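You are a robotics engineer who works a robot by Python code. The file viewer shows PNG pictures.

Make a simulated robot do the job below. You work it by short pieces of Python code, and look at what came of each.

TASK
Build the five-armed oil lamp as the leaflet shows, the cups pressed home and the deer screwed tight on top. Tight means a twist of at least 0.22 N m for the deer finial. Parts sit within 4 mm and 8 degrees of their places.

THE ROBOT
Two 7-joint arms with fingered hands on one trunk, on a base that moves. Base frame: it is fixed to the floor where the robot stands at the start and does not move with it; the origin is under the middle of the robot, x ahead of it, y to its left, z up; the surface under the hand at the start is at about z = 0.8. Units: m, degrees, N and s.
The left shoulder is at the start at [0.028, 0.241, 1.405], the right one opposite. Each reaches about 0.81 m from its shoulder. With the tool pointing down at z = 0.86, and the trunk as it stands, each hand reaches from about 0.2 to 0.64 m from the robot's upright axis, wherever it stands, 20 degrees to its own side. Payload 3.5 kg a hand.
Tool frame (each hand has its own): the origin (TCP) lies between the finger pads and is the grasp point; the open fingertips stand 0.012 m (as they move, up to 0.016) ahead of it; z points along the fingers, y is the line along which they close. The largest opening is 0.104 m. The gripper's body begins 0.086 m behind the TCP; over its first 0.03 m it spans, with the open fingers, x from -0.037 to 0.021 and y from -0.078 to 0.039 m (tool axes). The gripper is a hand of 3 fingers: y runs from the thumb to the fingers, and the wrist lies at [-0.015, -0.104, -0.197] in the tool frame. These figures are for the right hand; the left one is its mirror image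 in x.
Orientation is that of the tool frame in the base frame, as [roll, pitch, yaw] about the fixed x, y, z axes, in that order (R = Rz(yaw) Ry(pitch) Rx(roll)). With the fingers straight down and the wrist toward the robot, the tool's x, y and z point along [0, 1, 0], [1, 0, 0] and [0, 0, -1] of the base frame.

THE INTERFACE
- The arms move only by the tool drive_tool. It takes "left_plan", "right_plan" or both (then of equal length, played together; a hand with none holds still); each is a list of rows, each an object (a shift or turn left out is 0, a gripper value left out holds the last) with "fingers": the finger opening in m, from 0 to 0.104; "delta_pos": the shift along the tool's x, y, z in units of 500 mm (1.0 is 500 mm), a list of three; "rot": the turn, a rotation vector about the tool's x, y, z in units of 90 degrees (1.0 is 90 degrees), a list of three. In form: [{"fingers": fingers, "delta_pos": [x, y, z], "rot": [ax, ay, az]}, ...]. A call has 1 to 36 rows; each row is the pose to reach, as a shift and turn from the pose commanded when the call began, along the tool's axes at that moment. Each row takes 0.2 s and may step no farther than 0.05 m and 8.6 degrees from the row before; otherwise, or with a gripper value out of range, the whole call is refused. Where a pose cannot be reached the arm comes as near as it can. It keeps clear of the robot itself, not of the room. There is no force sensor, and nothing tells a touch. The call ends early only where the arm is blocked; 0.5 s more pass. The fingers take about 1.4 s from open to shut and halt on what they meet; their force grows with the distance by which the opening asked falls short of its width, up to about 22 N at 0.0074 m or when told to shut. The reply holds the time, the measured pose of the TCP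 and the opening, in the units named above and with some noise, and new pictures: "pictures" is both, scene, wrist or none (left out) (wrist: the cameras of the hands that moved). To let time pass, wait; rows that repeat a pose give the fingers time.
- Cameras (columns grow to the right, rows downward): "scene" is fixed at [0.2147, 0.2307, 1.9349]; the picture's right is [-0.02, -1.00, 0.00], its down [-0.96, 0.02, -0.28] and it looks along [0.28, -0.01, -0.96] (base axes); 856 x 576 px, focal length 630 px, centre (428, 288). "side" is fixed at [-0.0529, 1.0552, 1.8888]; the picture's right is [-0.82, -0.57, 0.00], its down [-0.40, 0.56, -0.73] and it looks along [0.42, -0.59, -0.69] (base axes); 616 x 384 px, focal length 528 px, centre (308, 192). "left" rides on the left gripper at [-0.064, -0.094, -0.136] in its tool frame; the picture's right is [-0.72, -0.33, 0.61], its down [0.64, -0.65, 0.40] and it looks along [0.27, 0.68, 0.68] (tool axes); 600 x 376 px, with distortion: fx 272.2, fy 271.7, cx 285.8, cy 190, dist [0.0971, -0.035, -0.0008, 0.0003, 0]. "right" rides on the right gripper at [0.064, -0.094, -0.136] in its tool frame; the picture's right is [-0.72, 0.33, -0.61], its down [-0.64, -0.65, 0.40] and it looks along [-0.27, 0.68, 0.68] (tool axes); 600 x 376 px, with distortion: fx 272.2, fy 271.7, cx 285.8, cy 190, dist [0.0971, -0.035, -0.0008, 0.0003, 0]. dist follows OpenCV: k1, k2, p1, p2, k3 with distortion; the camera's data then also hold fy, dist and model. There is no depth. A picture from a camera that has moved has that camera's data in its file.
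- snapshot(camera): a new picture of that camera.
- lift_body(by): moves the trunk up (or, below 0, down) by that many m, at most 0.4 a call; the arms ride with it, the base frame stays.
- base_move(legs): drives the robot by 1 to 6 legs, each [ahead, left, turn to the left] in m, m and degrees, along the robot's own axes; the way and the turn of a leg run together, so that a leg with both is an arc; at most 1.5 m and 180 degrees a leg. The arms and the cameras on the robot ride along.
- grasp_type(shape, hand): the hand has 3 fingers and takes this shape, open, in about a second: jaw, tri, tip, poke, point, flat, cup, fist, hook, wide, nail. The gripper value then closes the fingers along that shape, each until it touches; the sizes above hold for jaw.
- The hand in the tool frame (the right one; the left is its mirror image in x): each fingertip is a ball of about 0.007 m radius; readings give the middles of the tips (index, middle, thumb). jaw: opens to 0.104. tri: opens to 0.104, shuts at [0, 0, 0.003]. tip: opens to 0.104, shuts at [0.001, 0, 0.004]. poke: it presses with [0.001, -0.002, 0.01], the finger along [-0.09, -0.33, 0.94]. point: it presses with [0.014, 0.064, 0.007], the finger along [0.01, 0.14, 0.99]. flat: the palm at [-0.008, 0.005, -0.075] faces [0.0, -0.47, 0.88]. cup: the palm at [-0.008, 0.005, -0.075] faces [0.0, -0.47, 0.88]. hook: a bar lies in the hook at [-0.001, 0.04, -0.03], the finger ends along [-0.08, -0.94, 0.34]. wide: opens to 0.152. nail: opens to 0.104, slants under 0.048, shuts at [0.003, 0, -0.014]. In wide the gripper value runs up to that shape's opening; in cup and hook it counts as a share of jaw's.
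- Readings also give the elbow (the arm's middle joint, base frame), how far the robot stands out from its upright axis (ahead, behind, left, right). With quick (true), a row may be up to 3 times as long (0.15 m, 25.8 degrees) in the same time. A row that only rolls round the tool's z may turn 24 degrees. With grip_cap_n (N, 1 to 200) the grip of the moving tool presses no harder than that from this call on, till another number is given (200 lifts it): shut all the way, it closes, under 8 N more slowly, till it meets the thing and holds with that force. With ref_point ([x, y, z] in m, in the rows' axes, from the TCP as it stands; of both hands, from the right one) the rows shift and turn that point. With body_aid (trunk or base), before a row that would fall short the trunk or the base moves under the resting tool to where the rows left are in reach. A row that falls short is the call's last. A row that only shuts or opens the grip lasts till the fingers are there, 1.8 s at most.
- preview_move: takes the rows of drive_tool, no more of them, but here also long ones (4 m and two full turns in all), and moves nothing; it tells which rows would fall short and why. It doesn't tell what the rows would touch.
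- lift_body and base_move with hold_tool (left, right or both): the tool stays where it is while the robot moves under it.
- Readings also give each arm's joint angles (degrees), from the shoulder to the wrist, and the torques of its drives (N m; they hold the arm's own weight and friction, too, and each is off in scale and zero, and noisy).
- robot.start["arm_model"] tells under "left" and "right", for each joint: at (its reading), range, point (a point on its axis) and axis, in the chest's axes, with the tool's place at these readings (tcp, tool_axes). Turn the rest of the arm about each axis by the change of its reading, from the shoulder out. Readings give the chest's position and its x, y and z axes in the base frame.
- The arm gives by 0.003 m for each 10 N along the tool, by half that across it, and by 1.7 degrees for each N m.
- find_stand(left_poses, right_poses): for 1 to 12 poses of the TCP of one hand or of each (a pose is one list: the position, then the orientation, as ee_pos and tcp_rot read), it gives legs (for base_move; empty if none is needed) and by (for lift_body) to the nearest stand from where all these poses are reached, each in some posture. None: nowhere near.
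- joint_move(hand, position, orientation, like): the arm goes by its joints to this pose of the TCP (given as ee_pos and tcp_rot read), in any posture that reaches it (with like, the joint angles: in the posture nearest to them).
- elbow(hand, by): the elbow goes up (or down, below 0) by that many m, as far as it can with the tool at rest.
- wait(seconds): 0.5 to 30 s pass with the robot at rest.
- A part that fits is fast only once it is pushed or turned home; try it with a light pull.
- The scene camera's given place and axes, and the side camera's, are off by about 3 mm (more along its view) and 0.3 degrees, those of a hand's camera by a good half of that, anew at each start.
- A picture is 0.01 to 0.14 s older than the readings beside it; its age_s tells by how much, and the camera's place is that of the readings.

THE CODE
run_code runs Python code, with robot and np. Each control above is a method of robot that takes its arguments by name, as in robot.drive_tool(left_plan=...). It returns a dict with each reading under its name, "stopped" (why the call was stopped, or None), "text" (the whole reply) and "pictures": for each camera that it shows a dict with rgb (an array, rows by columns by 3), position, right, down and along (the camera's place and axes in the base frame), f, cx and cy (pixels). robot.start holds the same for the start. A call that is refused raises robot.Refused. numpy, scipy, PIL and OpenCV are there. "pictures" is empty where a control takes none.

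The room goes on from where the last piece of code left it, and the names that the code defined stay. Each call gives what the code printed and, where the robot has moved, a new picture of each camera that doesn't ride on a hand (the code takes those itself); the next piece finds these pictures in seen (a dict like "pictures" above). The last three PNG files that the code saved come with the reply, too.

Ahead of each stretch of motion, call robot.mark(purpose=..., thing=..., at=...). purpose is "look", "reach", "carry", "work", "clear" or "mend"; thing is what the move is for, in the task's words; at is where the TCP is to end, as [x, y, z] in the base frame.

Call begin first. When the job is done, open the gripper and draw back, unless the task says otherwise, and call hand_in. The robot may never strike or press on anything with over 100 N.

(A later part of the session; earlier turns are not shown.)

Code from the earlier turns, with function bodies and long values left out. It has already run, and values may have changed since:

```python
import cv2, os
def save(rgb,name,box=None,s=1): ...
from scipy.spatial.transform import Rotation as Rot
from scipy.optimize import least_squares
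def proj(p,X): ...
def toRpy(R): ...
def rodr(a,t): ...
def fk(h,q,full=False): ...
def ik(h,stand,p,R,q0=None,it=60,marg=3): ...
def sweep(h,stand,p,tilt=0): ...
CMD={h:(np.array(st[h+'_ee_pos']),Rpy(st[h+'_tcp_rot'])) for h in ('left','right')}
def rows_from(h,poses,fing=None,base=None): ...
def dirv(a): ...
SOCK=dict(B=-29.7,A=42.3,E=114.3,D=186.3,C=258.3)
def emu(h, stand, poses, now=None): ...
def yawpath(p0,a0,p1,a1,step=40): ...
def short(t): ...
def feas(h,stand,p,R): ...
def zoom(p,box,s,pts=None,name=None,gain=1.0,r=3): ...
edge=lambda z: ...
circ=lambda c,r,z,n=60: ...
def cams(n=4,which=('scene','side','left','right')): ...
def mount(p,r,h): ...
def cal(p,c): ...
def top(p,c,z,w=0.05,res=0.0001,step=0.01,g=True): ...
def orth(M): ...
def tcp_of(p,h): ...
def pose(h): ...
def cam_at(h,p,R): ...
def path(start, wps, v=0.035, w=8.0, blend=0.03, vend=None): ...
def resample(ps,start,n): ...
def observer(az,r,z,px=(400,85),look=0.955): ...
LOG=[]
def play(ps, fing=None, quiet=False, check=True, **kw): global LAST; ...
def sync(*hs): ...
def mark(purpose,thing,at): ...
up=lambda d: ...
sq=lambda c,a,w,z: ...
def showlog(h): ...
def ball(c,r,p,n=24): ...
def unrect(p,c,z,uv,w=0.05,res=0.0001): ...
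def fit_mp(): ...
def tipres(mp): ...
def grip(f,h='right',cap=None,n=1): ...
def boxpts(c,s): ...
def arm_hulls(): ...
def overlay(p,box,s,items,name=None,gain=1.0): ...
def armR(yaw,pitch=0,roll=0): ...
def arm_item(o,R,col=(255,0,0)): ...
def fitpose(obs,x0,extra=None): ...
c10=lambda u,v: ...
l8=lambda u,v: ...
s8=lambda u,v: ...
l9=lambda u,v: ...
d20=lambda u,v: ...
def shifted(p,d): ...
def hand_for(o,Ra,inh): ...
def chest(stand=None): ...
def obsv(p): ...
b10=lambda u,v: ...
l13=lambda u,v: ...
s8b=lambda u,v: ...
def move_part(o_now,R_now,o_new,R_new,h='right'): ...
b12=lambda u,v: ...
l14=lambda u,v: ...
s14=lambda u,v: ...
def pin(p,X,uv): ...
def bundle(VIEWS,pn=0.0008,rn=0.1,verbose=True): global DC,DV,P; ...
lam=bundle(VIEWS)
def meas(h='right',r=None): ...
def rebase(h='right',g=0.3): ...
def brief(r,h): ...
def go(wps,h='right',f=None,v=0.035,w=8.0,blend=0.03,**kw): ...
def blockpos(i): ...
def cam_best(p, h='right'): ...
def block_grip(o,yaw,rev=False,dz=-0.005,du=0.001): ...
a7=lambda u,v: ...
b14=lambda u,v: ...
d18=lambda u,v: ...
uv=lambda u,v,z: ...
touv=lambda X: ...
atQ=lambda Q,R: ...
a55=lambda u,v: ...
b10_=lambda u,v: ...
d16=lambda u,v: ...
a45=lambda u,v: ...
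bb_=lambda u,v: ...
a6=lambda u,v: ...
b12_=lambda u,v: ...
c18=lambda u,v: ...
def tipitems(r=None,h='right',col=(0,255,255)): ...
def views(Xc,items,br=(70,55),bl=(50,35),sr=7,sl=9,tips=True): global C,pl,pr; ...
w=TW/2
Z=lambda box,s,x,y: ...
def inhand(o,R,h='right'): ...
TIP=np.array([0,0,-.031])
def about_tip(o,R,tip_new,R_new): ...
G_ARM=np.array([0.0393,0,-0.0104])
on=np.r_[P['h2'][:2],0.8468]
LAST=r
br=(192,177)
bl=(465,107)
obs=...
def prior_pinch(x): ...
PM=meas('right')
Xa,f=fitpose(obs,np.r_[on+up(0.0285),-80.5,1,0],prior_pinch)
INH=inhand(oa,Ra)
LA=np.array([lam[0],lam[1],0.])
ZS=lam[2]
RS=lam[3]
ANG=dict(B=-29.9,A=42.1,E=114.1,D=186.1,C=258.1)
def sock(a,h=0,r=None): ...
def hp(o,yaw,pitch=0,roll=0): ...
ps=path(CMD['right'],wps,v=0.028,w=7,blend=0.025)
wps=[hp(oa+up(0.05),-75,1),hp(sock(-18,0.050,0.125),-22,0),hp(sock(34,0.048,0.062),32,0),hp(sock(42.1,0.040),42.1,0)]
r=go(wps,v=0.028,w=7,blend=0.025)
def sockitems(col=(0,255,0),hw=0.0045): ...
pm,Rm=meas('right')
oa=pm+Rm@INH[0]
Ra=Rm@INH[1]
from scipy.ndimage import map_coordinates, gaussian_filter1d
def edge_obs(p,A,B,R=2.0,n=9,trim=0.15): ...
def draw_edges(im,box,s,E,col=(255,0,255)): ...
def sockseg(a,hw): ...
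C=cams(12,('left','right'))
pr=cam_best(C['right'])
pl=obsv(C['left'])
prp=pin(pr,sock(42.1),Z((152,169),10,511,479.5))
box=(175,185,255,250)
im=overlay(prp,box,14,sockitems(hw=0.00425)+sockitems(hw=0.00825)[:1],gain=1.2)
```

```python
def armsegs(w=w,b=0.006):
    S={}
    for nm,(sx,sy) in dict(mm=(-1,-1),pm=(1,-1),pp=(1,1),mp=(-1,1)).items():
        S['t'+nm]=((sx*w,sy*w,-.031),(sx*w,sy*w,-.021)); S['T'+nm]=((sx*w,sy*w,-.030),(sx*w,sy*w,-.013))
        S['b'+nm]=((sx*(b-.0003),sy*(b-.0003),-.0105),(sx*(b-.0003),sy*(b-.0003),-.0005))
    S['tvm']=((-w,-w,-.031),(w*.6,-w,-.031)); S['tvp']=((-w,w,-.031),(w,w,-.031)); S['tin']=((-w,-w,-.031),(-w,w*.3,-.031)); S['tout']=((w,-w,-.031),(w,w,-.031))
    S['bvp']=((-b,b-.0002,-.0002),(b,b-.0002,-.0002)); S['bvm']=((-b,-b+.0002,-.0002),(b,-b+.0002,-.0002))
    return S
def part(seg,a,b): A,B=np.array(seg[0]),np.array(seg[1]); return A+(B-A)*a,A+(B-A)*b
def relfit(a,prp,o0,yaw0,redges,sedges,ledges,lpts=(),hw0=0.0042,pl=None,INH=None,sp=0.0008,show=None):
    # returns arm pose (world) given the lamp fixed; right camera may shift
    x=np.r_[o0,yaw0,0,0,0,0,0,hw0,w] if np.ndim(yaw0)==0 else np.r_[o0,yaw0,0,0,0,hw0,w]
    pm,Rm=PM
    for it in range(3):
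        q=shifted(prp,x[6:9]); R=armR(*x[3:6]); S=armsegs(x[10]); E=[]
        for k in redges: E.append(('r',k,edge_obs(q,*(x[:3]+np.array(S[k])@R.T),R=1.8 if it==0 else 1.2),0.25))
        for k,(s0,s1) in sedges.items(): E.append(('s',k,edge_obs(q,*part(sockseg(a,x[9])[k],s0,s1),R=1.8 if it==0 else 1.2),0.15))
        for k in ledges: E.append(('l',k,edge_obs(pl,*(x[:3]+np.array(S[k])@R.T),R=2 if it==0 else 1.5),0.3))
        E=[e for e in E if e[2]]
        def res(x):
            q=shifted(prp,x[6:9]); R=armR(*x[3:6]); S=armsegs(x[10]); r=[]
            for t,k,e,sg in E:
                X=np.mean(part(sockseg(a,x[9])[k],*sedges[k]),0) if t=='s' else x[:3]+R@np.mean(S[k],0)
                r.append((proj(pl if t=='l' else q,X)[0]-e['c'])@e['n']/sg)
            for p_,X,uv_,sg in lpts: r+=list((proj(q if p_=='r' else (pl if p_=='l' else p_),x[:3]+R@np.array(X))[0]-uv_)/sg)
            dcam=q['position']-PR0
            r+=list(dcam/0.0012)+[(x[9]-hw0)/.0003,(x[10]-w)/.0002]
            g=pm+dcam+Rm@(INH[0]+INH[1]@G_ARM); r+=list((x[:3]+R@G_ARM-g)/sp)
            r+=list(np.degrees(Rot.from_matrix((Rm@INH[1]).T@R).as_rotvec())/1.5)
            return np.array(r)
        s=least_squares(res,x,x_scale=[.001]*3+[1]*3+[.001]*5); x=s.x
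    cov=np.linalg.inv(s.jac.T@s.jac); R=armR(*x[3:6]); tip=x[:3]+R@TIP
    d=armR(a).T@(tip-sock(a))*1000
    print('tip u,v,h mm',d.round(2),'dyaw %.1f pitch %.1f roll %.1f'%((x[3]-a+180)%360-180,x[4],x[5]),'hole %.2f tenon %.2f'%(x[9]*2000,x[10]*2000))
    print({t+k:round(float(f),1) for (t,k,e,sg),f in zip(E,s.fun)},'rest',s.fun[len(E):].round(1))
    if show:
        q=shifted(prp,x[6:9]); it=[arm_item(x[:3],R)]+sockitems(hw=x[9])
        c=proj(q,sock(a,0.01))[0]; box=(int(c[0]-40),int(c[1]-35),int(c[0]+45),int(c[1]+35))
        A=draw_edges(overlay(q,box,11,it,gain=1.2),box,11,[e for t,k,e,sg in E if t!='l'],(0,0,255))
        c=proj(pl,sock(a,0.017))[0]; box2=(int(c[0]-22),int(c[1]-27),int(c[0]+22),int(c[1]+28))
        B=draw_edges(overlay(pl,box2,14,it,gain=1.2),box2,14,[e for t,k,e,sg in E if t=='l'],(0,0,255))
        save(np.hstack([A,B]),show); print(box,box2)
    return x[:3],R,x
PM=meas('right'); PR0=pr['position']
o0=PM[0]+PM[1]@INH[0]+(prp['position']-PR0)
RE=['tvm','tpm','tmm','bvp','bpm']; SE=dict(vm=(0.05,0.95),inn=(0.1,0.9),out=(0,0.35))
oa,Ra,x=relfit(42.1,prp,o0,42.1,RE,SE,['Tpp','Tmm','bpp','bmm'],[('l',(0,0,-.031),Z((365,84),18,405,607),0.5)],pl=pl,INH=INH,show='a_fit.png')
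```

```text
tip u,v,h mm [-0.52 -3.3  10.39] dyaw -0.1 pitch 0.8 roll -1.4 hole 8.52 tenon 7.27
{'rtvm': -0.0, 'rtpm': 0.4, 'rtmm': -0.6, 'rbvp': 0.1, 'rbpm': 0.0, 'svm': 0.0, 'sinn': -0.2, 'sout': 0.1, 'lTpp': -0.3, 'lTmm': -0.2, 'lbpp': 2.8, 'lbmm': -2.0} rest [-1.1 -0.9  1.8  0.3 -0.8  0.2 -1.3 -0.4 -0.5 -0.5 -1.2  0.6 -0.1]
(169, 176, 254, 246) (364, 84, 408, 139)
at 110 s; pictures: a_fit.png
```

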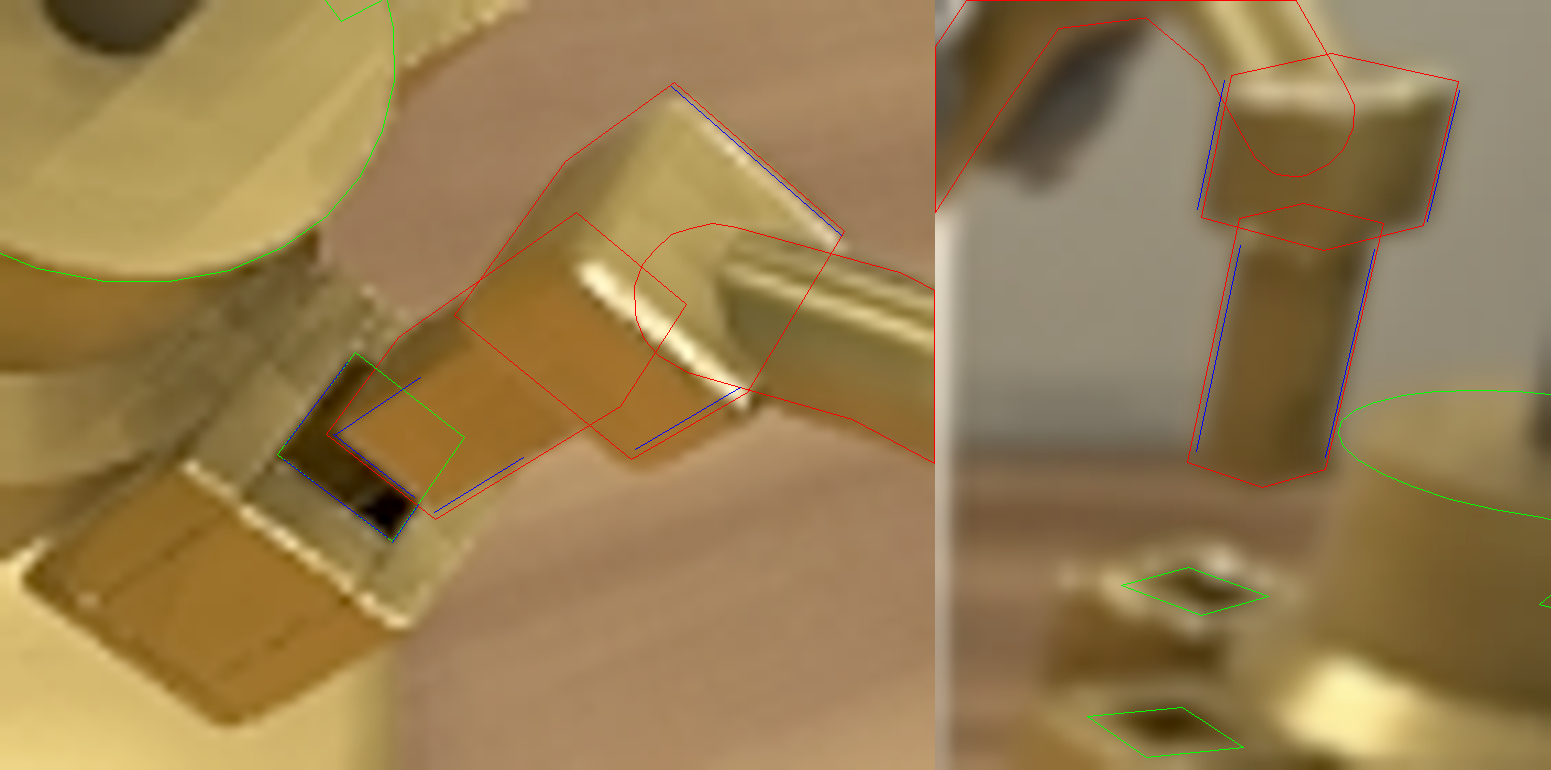

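```python
_as=armsegs
def armsegs(w=w,b=0.0064): return _as(w,b)
def inh_from(o,R,x):
    pm,Rm=PM; d=x[6:9]+PRP0-PR0; return Rm.T@(o-pm-d),Rm.T@R
PRP0=prp['position']; INH=inh_from(oa,Ra,x); print(INH[0])
def tipmove(o,R,a,u,v,h,dyaw=0,pitch=0,roll=0):
    return about_tip(o,R,sock(a)+armR(a)@np.array([u,v,h])/1000,armR(a+dyaw,pitch,roll))
tg=tipmove(oa,Ra,42.1,0,0,2.2)
mark('carry','arm',tg[0]-up(0.02))
r=play({'right':[tipmove(oa,Ra,42.1,-0.1,-0.6,6.5,0,0.3,-0.5),tg]},check=False)
def lookfit(a,h,RE,SE,LE,lp=(),n=10,show='a_fit.png',guess=None,**kw):
    global C,pr,pl,PM,PR0,PRP0,oa,Ra,x
    C=cams(n,('left','right')); pr=cam_best(C['right']); pl=obsv(C['left']); PM=meas('right'); PR0=pr['position']
    # place the camera so that the held arm is where it was sent
    want=sock(a,h/1000) if guess is None else guess
    d=want-(PM[0]+PM[1]@(INH[0]+INH[1]@TIP)); q=shifted(pr,d); PRP0=q['position']; print('vs readings',(d*1000).round(1))
    Rr=PM[1]@INH[1]; e=Rot.from_matrix(Rr).as_euler('ZYX',degrees=True); e[0]=a+(e[0]-a+180)%360-180
    oa,Ra,x=relfit(a,q,want-Rr@TIP,e,RE,SE,LE,lp,pl=pl,INH=INH,show=show,**kw)
lookfit(42.1,2.2,RE,dict(vm=(0.05,0.95),inn=(0.3,0.9)),['Tpp','Tmm','bpp','bmm'])
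```

```text
[ 0.0398 -0.0013 -0.0099]
right t 110.7 pos [0.4629 0.375  0.9557] err mm [ 0.7 -1.8  0.7] rot err [ 0.12 -0.1  -0.03] w 0.0106 elbow [0.4143, 0.0516, 1.0875] q [37.5, 26.3, -27.3, 88.2, 69.5, -86.4, -61.0] tq [11.45, 2.22, 3.62, 4.98, 0.55, 0.4, 0.2] chest z 1.3055 
vs readings [ 1.9 -0.2 -0.4]
tip u,v,h mm [-0.19  0.07  2.68] dyaw 0.8 pitch 1.7 roll 0.8 hole 8.36 tenon 7.22
{'rtvm': 0.2, 'rtpm': 0.6, 'rtmm': -0.2, 'rbvp': -0.3, 'rbpm': -0.4, 'svm': 0.1, 'sinn': -0.1, 'lTpp': -0.4, 'lTmm': -0.3, 'lbpp': 2.0, 'lbmm': -1.2} rest [ 1.4  0.1 -0.5 -0.1 -1.4  0.7  0.  -0.6  0.8  1.2  0.4]
(172, 176, 257, 246) (364, 84, 408, 139)
at 111 s; pictures: scene, side, a_fit.png
```

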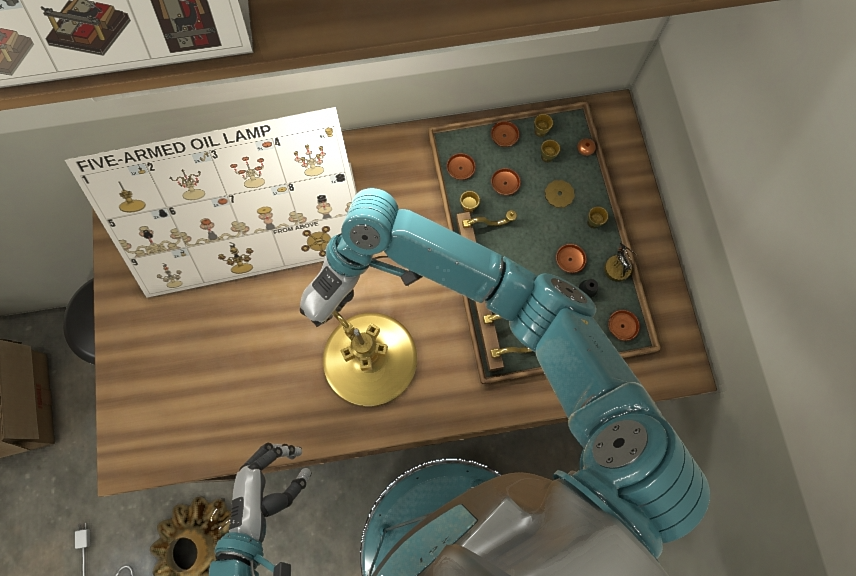

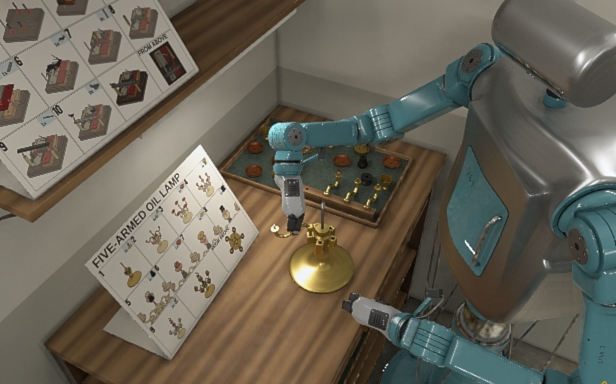

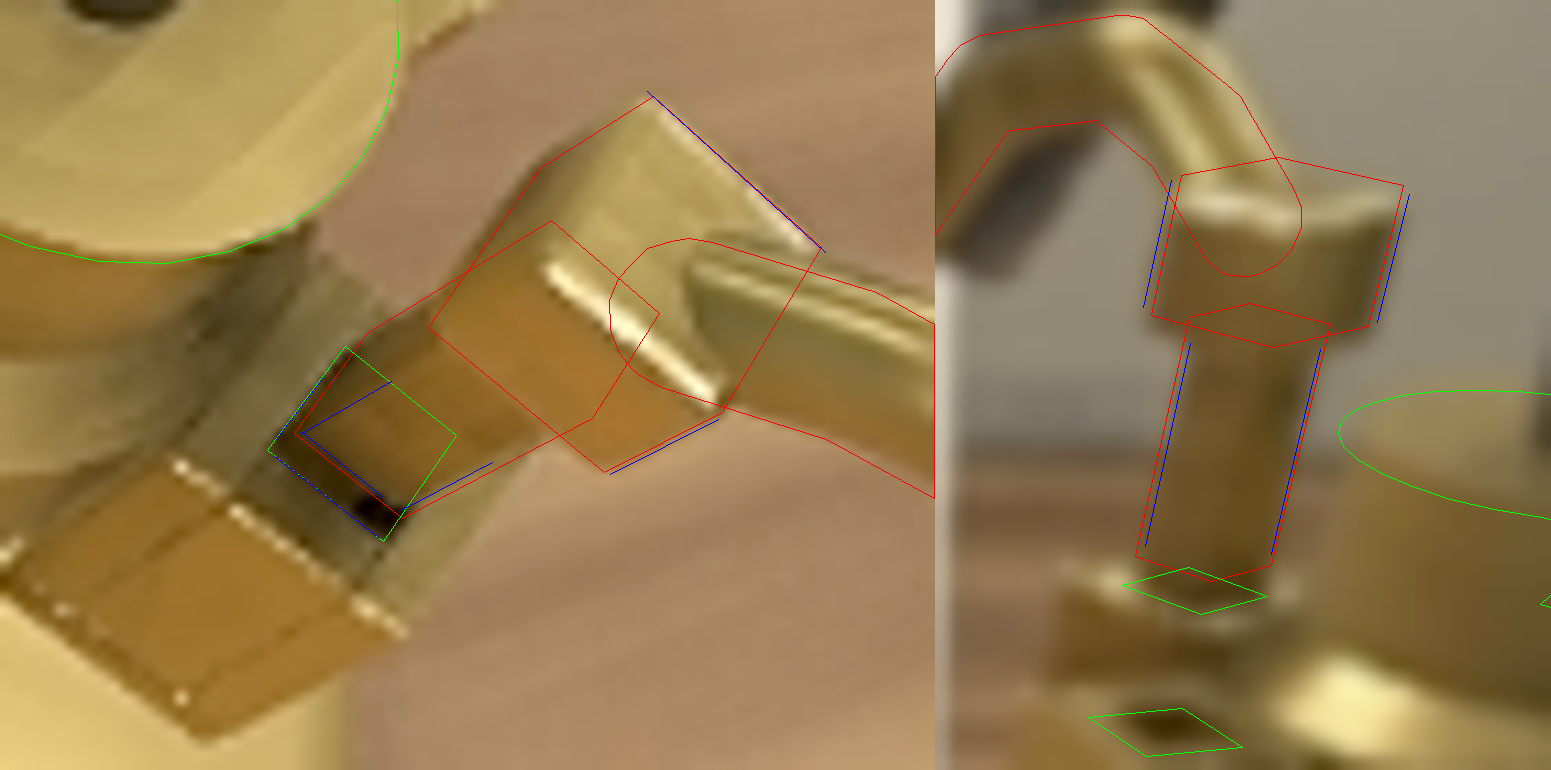

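```python
a=42.1
ps=[tipmove(oa,Ra,a,0.1,0,hh,0.3,-0.3,0.3) for hh in (1.2,-0.5,-3,-6)]
ref=pr
r=play({'right':ps},check=False)
def slip(ref,p,box):
    A=cv2.cvtColor(ref['rgb'],cv2.COLOR_RGB2GRAY).astype(np.float32); B=cv2.cvtColor(p['rgb'],cv2.COLOR_RGB2GRAY).astype(np.float32)
    T=A[box[1]:box[3],box[0]:box[2]]; m=12; S=B[box[1]-m:box[3]+m,box[0]-m:box[2]+m]
    c=cv2.matchTemplate(S,T,cv2.TM_CCOEFF_NORMED); j,i=np.unravel_index(c.argmax(),c.shape); return i-m,j-m,round(float(c.max()),2)
def check(a,h,name='a_fit.png'):
    global C,pr,pl
    C=cams(6,('left','right')); pr=cam_best(C['right']); pl=obsv(C['left'])
    o=sock(a,h/1000)-armR(a)@TIP; it=[arm_item(o,armR(a))]+sockitems(hw=0.0042)
    box=(172,166,272,246); A=zoom(ref,box,5,gain=1.2); B=zoom(pr,box,5,gain=1.2)
    c=proj(pl,sock(a,0.012)+0.02*dirv(a))[0]; box2=(int(c[0]-50),int(c[1]-40),int(c[0]+50),int(c[1]+40))
    D=overlay(pl,box2,10,it,gain=1.2)
    save(np.hstack([np.vstack([A,B]),D]),name); print('slip px',slip(ref,pr,(218,186,248,214)))
check(a,-6)
```

```text
right t 111.9 pos [0.4618 0.3761 0.9483] err mm [-0.2 -0.3  0.7] rot err [-0.05  0.03 -0.36] w 0.0106 elbow [0.4122, 0.0454, 1.0864] q [35.8, 26.7, -27.5, 90.1, 67.6, -84.2, -60.6] tq [10.83, 2.07, 3.33, 4.9, 0.48, 0.39, 0.21] chest z 1.3055 
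slip px (np.int64(9), np.int64(-4), 0.55)
at 112 s; pictures: scene, side, a_fit.png
```

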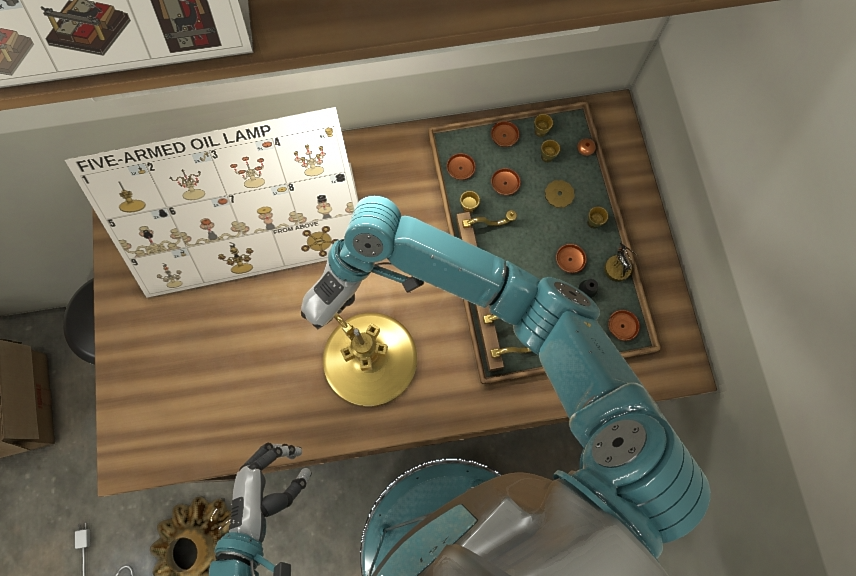

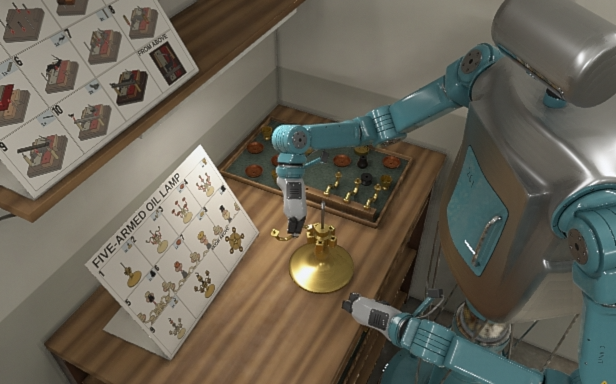

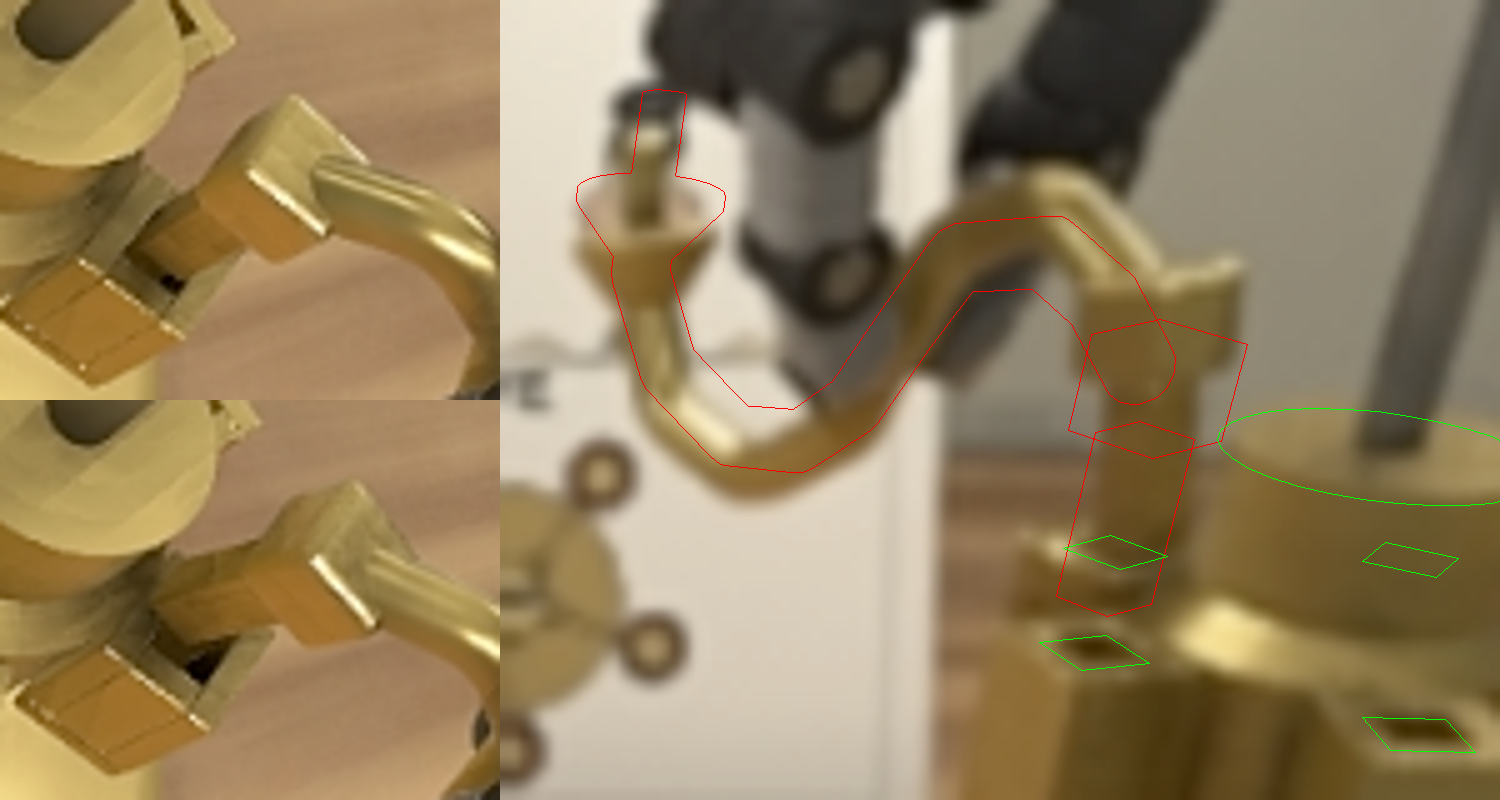

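```python
# where the hand really went: compare the socket's place in the picture with the commanded motion
cmd_prev=tg; cmd_now=CMD['right']
q0=shifted(ref,x[6:9]+PRP0-PR0); X_prev=x.copy()
def cam_moved(q,c0,c1):
    dR=c1[1]@c0[1].T; n=dict(q); n['position']=c1[0]+dR@(q['position']-c0[0])
    for k in ('right','down','along'): n[k]=dR@q[k]
    return n
q1=cam_moved(q0,cmd_prev,cmd_now); q1['rgb']=pr['rgb']
box=(172,176,257,256)
A=overlay(q0,box,9,sockitems(hw=0.0042)+sockitems(hw=0.00825),gain=1.2); B=overlay(q1,box,9,sockitems(hw=0.0042)+sockitems(hw=0.00825),gain=1.2)
save(np.hstack([A,B]),'a_fit.png')
zoom(pr,(180,180,260,250),14,name='a_right.png',gain=1.3)
zoom(pl,(325,75,405,140),14,name='a_left.png',gain=1.2)
for l in LOG[-3:]: print(l[1],l[2],l[3][0],l[4])
```

```text
[0.466, 0.3745, 0.9633] [-179.6, 3.0, -139.0] [0.4633 0.3697 0.9641] [38.6, 26.6, -27.4, 88.5, 69.5, -88.1, -59.3]
[0.4642, 0.3759, 0.9554] [179.3, 3.8, -138.7] [0.4616 0.3742 0.9559] [37.5, 26.3, -27.3, 88.2, 69.5, -86.4, -61.0]
[0.4627, 0.3776, 0.9475] [179.8, 5.6, -139.6] [0.4608 0.3745 0.949 ] [35.8, 26.7, -27.5, 90.1, 67.6, -84.2, -60.6]
at 112 s; pictures: a_fit.png, a_right.png, a_left.png
```

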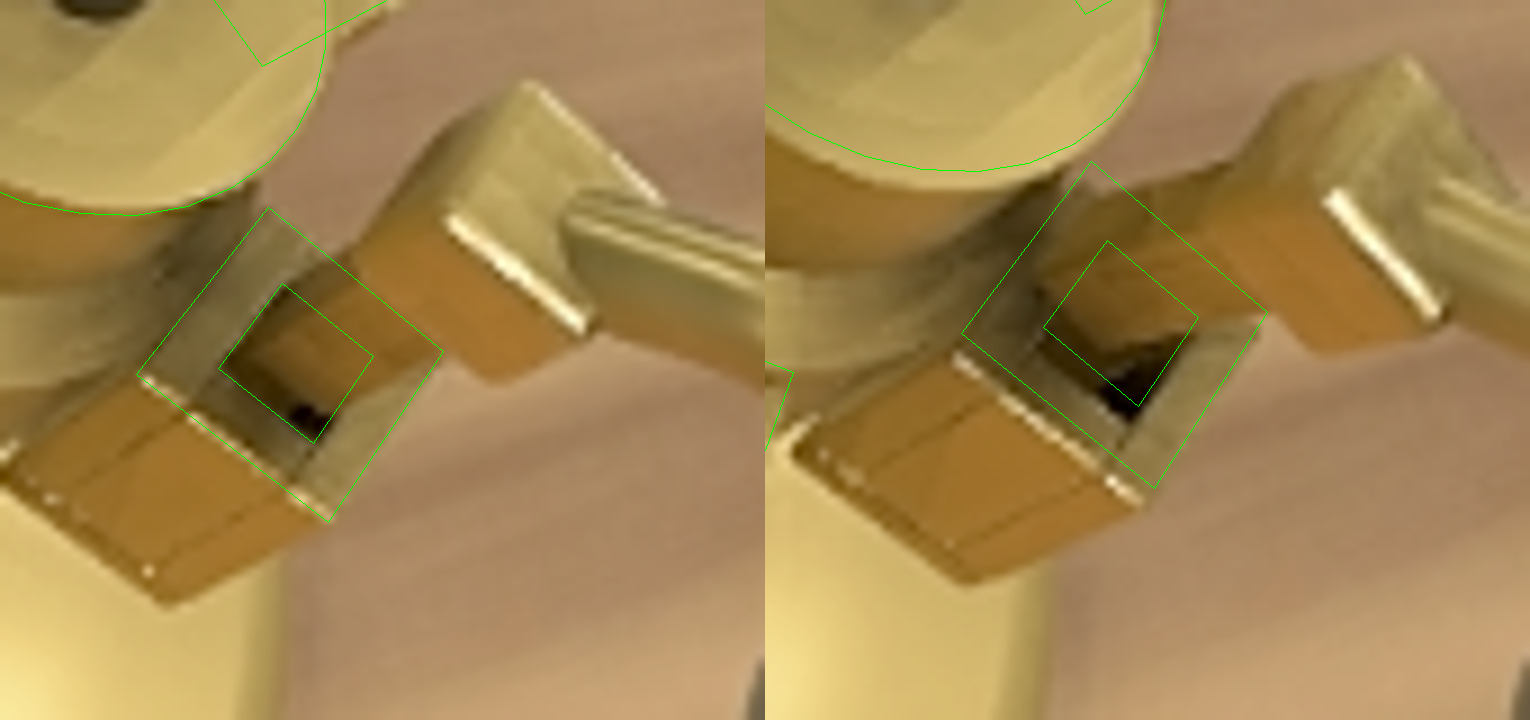

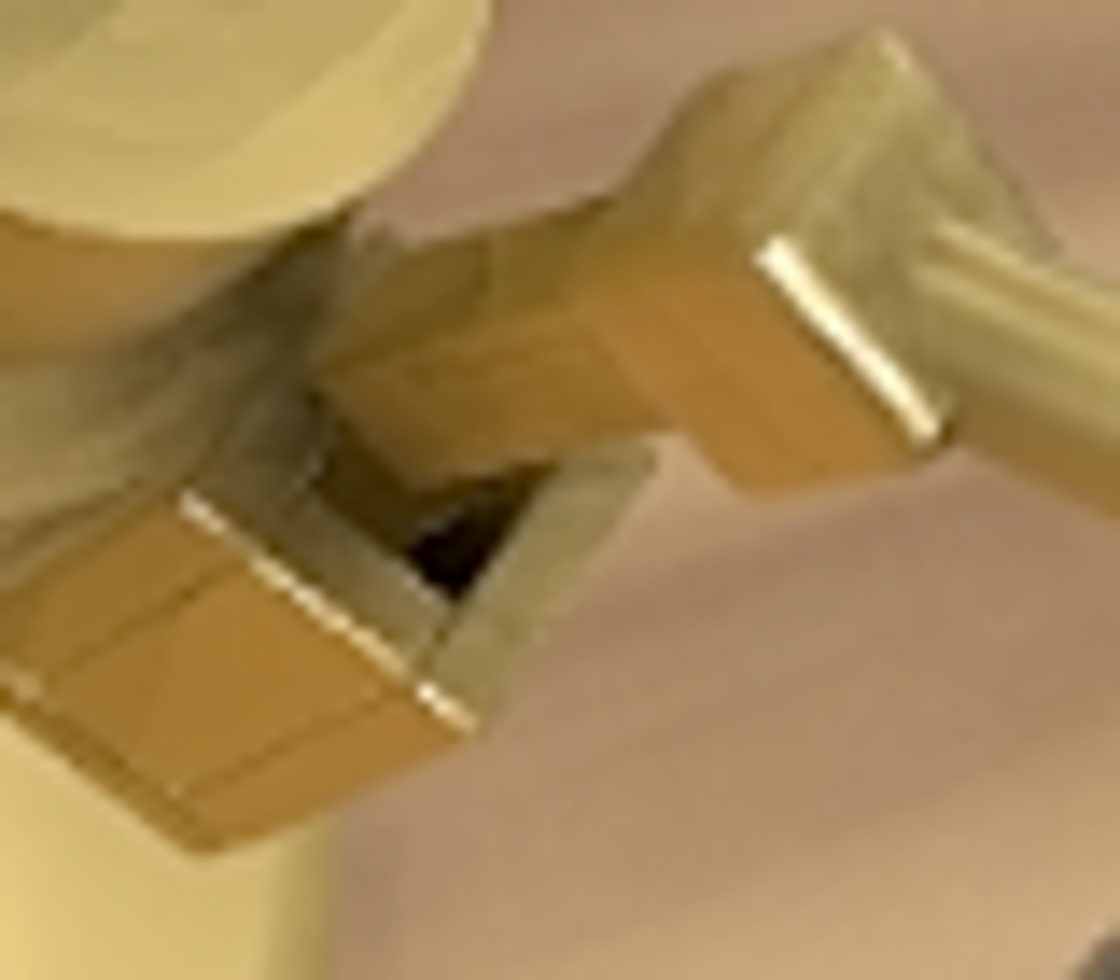

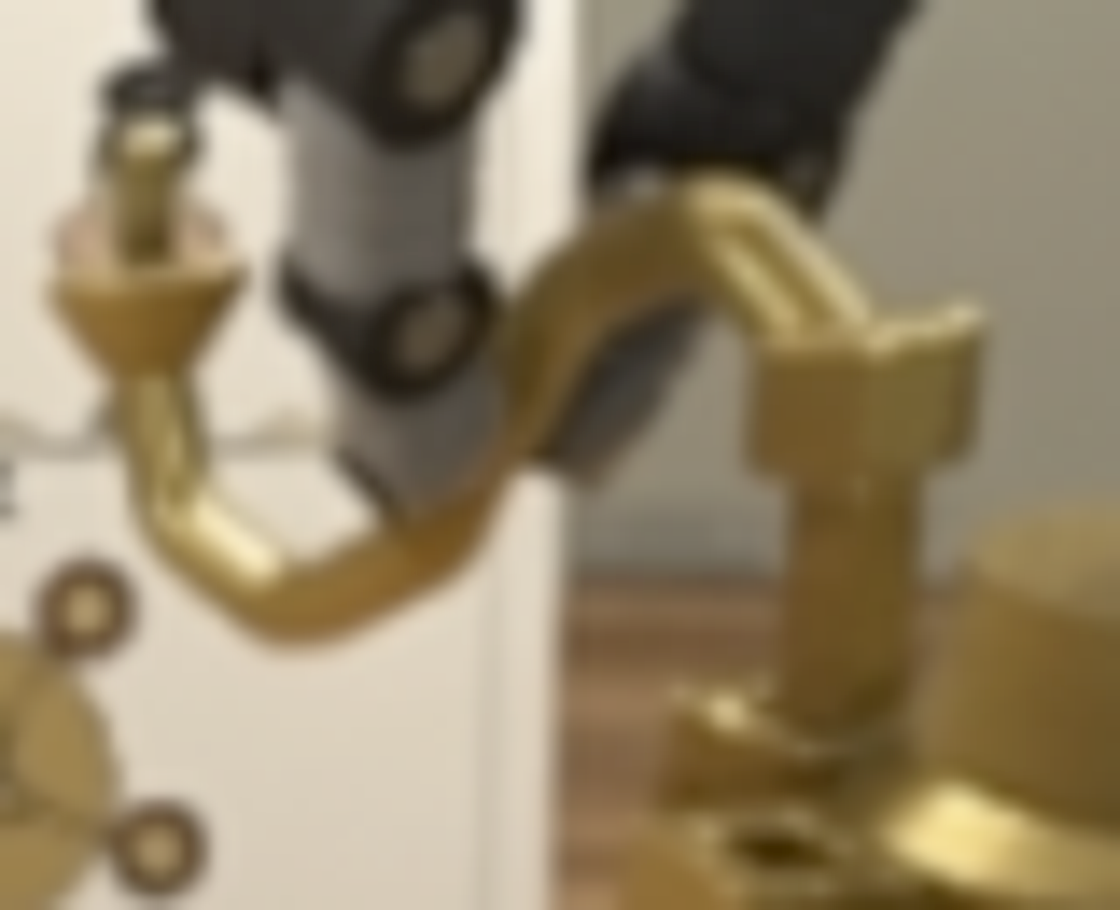

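```python
w=0.0037; BW=0.0066
prp=pin(pr,sock(42.1)+armR(42.1)@np.array([.0042,-.0042,0]),Z((180,180),14,457,603)); print(prp['position']-pr['position'])
br=(180,180); bl=(325,75); b=BW-0.0005
obs=[(prp,(-w,-w,-.031),Z(br,14,312,378),.5),(prp,(w,-w,-.031),Z(br,14,412,495),.5),
(prp,(-b,-b,-.0003),Z(br,14,765,250),.5),(prp,(-b,b,-.0003),Z(br,14,885,35),.5),(prp,(b,-b,-.0003),Z(br,14,935,437),.5),(prp,(b,-b,-.011),Z(br,14,752,497),.5),
(pl,(.086,0,.011),Z(bl,14,148,128),.4),(pl,(.086,0,-.0012),Z(bl,14,147,268),.6),(pl,(0,0,-.031),Z(bl,14,845,722),.7),(pl,(0,0,-.0055),Z(bl,14,866,395),.4)]
Xa,f=fitpose(obs,np.r_[sock(42.1,0.03),42.1,10,0]); print(Xa,f.round(1))
oa,Ra=Xa[:3],armR(*Xa[3:6]); print('tip',armR(42.1).T@(oa+Ra@TIP-sock(42.1))*1000)
PM=meas('right'); d=prp['position']-pr['position']; t=np.array(LAST['right_fingertips']); print('pinch in arm',Ra.T@(PM[0]+d+PM[1]@((t[0]+t[2])/2)-oa)*1000)
print('hand axes in socket frame\n',armR(42.1).T@PM[1])
A=overlay(prp,(172,166,292,266),7,[arm_item(oa,Ra)]+sockitems(hw=.0042),gain=1.2); B=overlay(pl,(320,70,420,140),10,[arm_item(oa,Ra)]+sockitems(hw=.0042)+[((0,255,255),[circ(LA[:2],.0163,.9345,32)],1)],gain=1.2)
save(np.hstack([A,B]),'a_fit.png')
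```

```text
[ 0.0016 -0.0006 -0.0007]
[ 0.4361  0.3493  0.9622 40.9918  9.4674 -0.0542] [ 0.4  1.2  2.7  1.4 -3.3 -3.1 -0.3 -2.2  0.8  2.2  0.2  0.6  0.3  2.4 -0.1  0.9 -1.3 -1.8  0.2 -1.4]
tip [-3.2411  1.4116  2.405 ]
pinch in arm [ 39.8652   0.5149 -11.1944]
hand axes in socket frame
 [[-0.9948  0.0286  0.0978]
 [ 0.0288  0.9996  0.0007]
 [-0.0978  0.0035 -0.9952]]
at 112 s; pictures: a_fit.png
```

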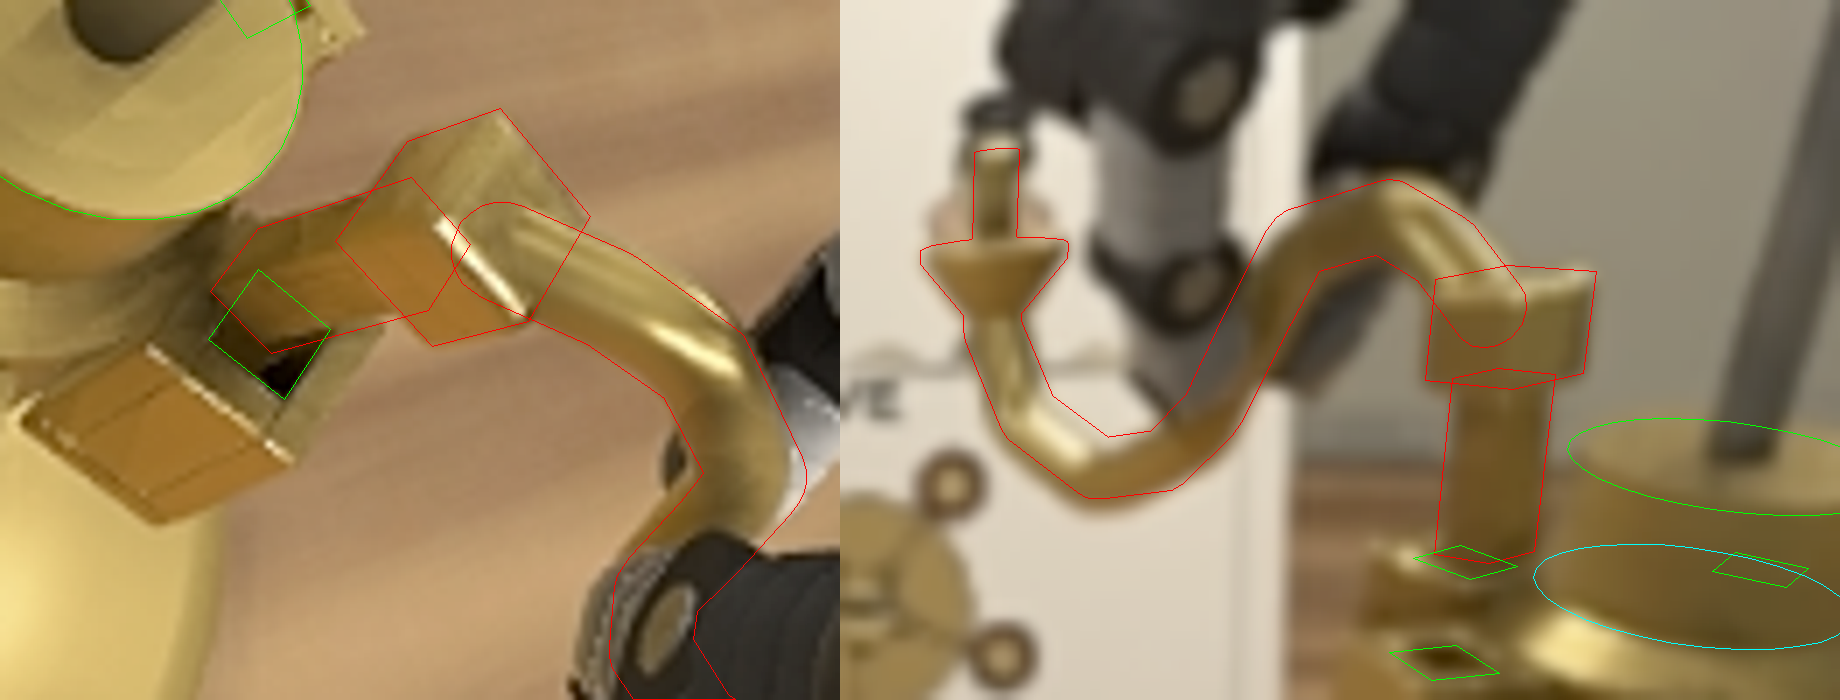

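```python
a=42.1; RA=armR(a)
tip0=sock(a)+RA@np.array([-3.2,1.4,1.2])/1000; Ra=armR(41,10,0); oa=tip0-Ra@TIP
GT=np.array([0.0397,0,-0.0108])-TIP
G0=tip0+Ra@GT; p0,R0=CMD['right']
def at(u,v,h,th): return p0+(sock(a)+RA@np.array([u,v,h])/1000+armR(41,th)@GT-G0),R0
ps=[at(-3.4,1,5,10),at(-5.5,0.3,10,10),at(-8.6,0,11.5,10)]
for th in np.linspace(10,-8,6)[1:]:
    hh=11.5+(10-th)/18*5; ps.append(at(-9.2+max(0,(19.8-hh)*np.tan(np.radians(-th))),0,hh,th))
# pose of the arm after the brush
Rb=armR(41,-8,0); tb=sock(a)+RA@np.array([-8.7,0,16.5])/1000; ob=tb-Rb@TIP; pe,Re=ps[-1]
def from_b(u,v,h,dyaw,pitch,roll):
    Rn=armR(a+dyaw,pitch,roll); on=sock(a)+RA@np.array([u,v,h])/1000-Rn@TIP; dR=Rn@Rb.T
    return on+dR@(pe-ob),dR@Re
ps+=[from_b(-4,.5,16,-1,-8,2),from_b(1,1.3,13,0,-8,6),from_b(1.3,1.3,9,0,-8,8),from_b(1.3,1.3,6,0,-8,8)]
mark('mend','arm (tilt its tenon for a corner-first entry)',ps[-1][0])
r=play({'right':ps})
def big(a,h,o=None,R=None,name='a_fit.png'):
    global C,pr,pl
    C=cams(8,('left','right')); pr=cam_best(C['right']); pl=obsv(C['left'])
    it=sockitems(hw=.0042)+([arm_item(o,R)] if o is not None else [])
    zoom(pr,(175,180,255,250),14,name='a_right.png',gain=1.3)
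    c=proj(pl,sock(a,0.022)+0.035*dirv(a))[0]; bx=(int(c[0]-45),int(c[1]-35),int(c[0]+45),int(c[1]+35)); print('left box',bx)
    zoom(pl,bx,13,name='a_left.png',gain=1.2)
    save(np.hstack([overlay(pr,(165,166,285,266),7,it,gain=1.2),overlay(pl,bx,10,it,gain=1.2)]),name)
Rn=armR(a,-8,8); on=sock(a)+RA@np.array([1.3,1.3,6])/1000-Rn@TIP
big(a,6,on,Rn)
```

```text
right t 114.8 pos [0.4645 0.3715 0.9671] err mm [ 2.  -1.7  2. ] rot err [-0.   -0.14 -0.19] w 0.0084 elbow [0.4126, 0.0367, 1.0843] q [34.8, 27.8, -22.8, 88.4, 76.2, -84.6, -66.7] tq [11.01, 2.6, 3.4, 4.82, 0.63, 0.39, 0.23] chest z 1.3055 
left box (319, 65, 409, 135)
at 115 s; pictures: scene, side, a_right.png, a_left.png, a_fit.png
```

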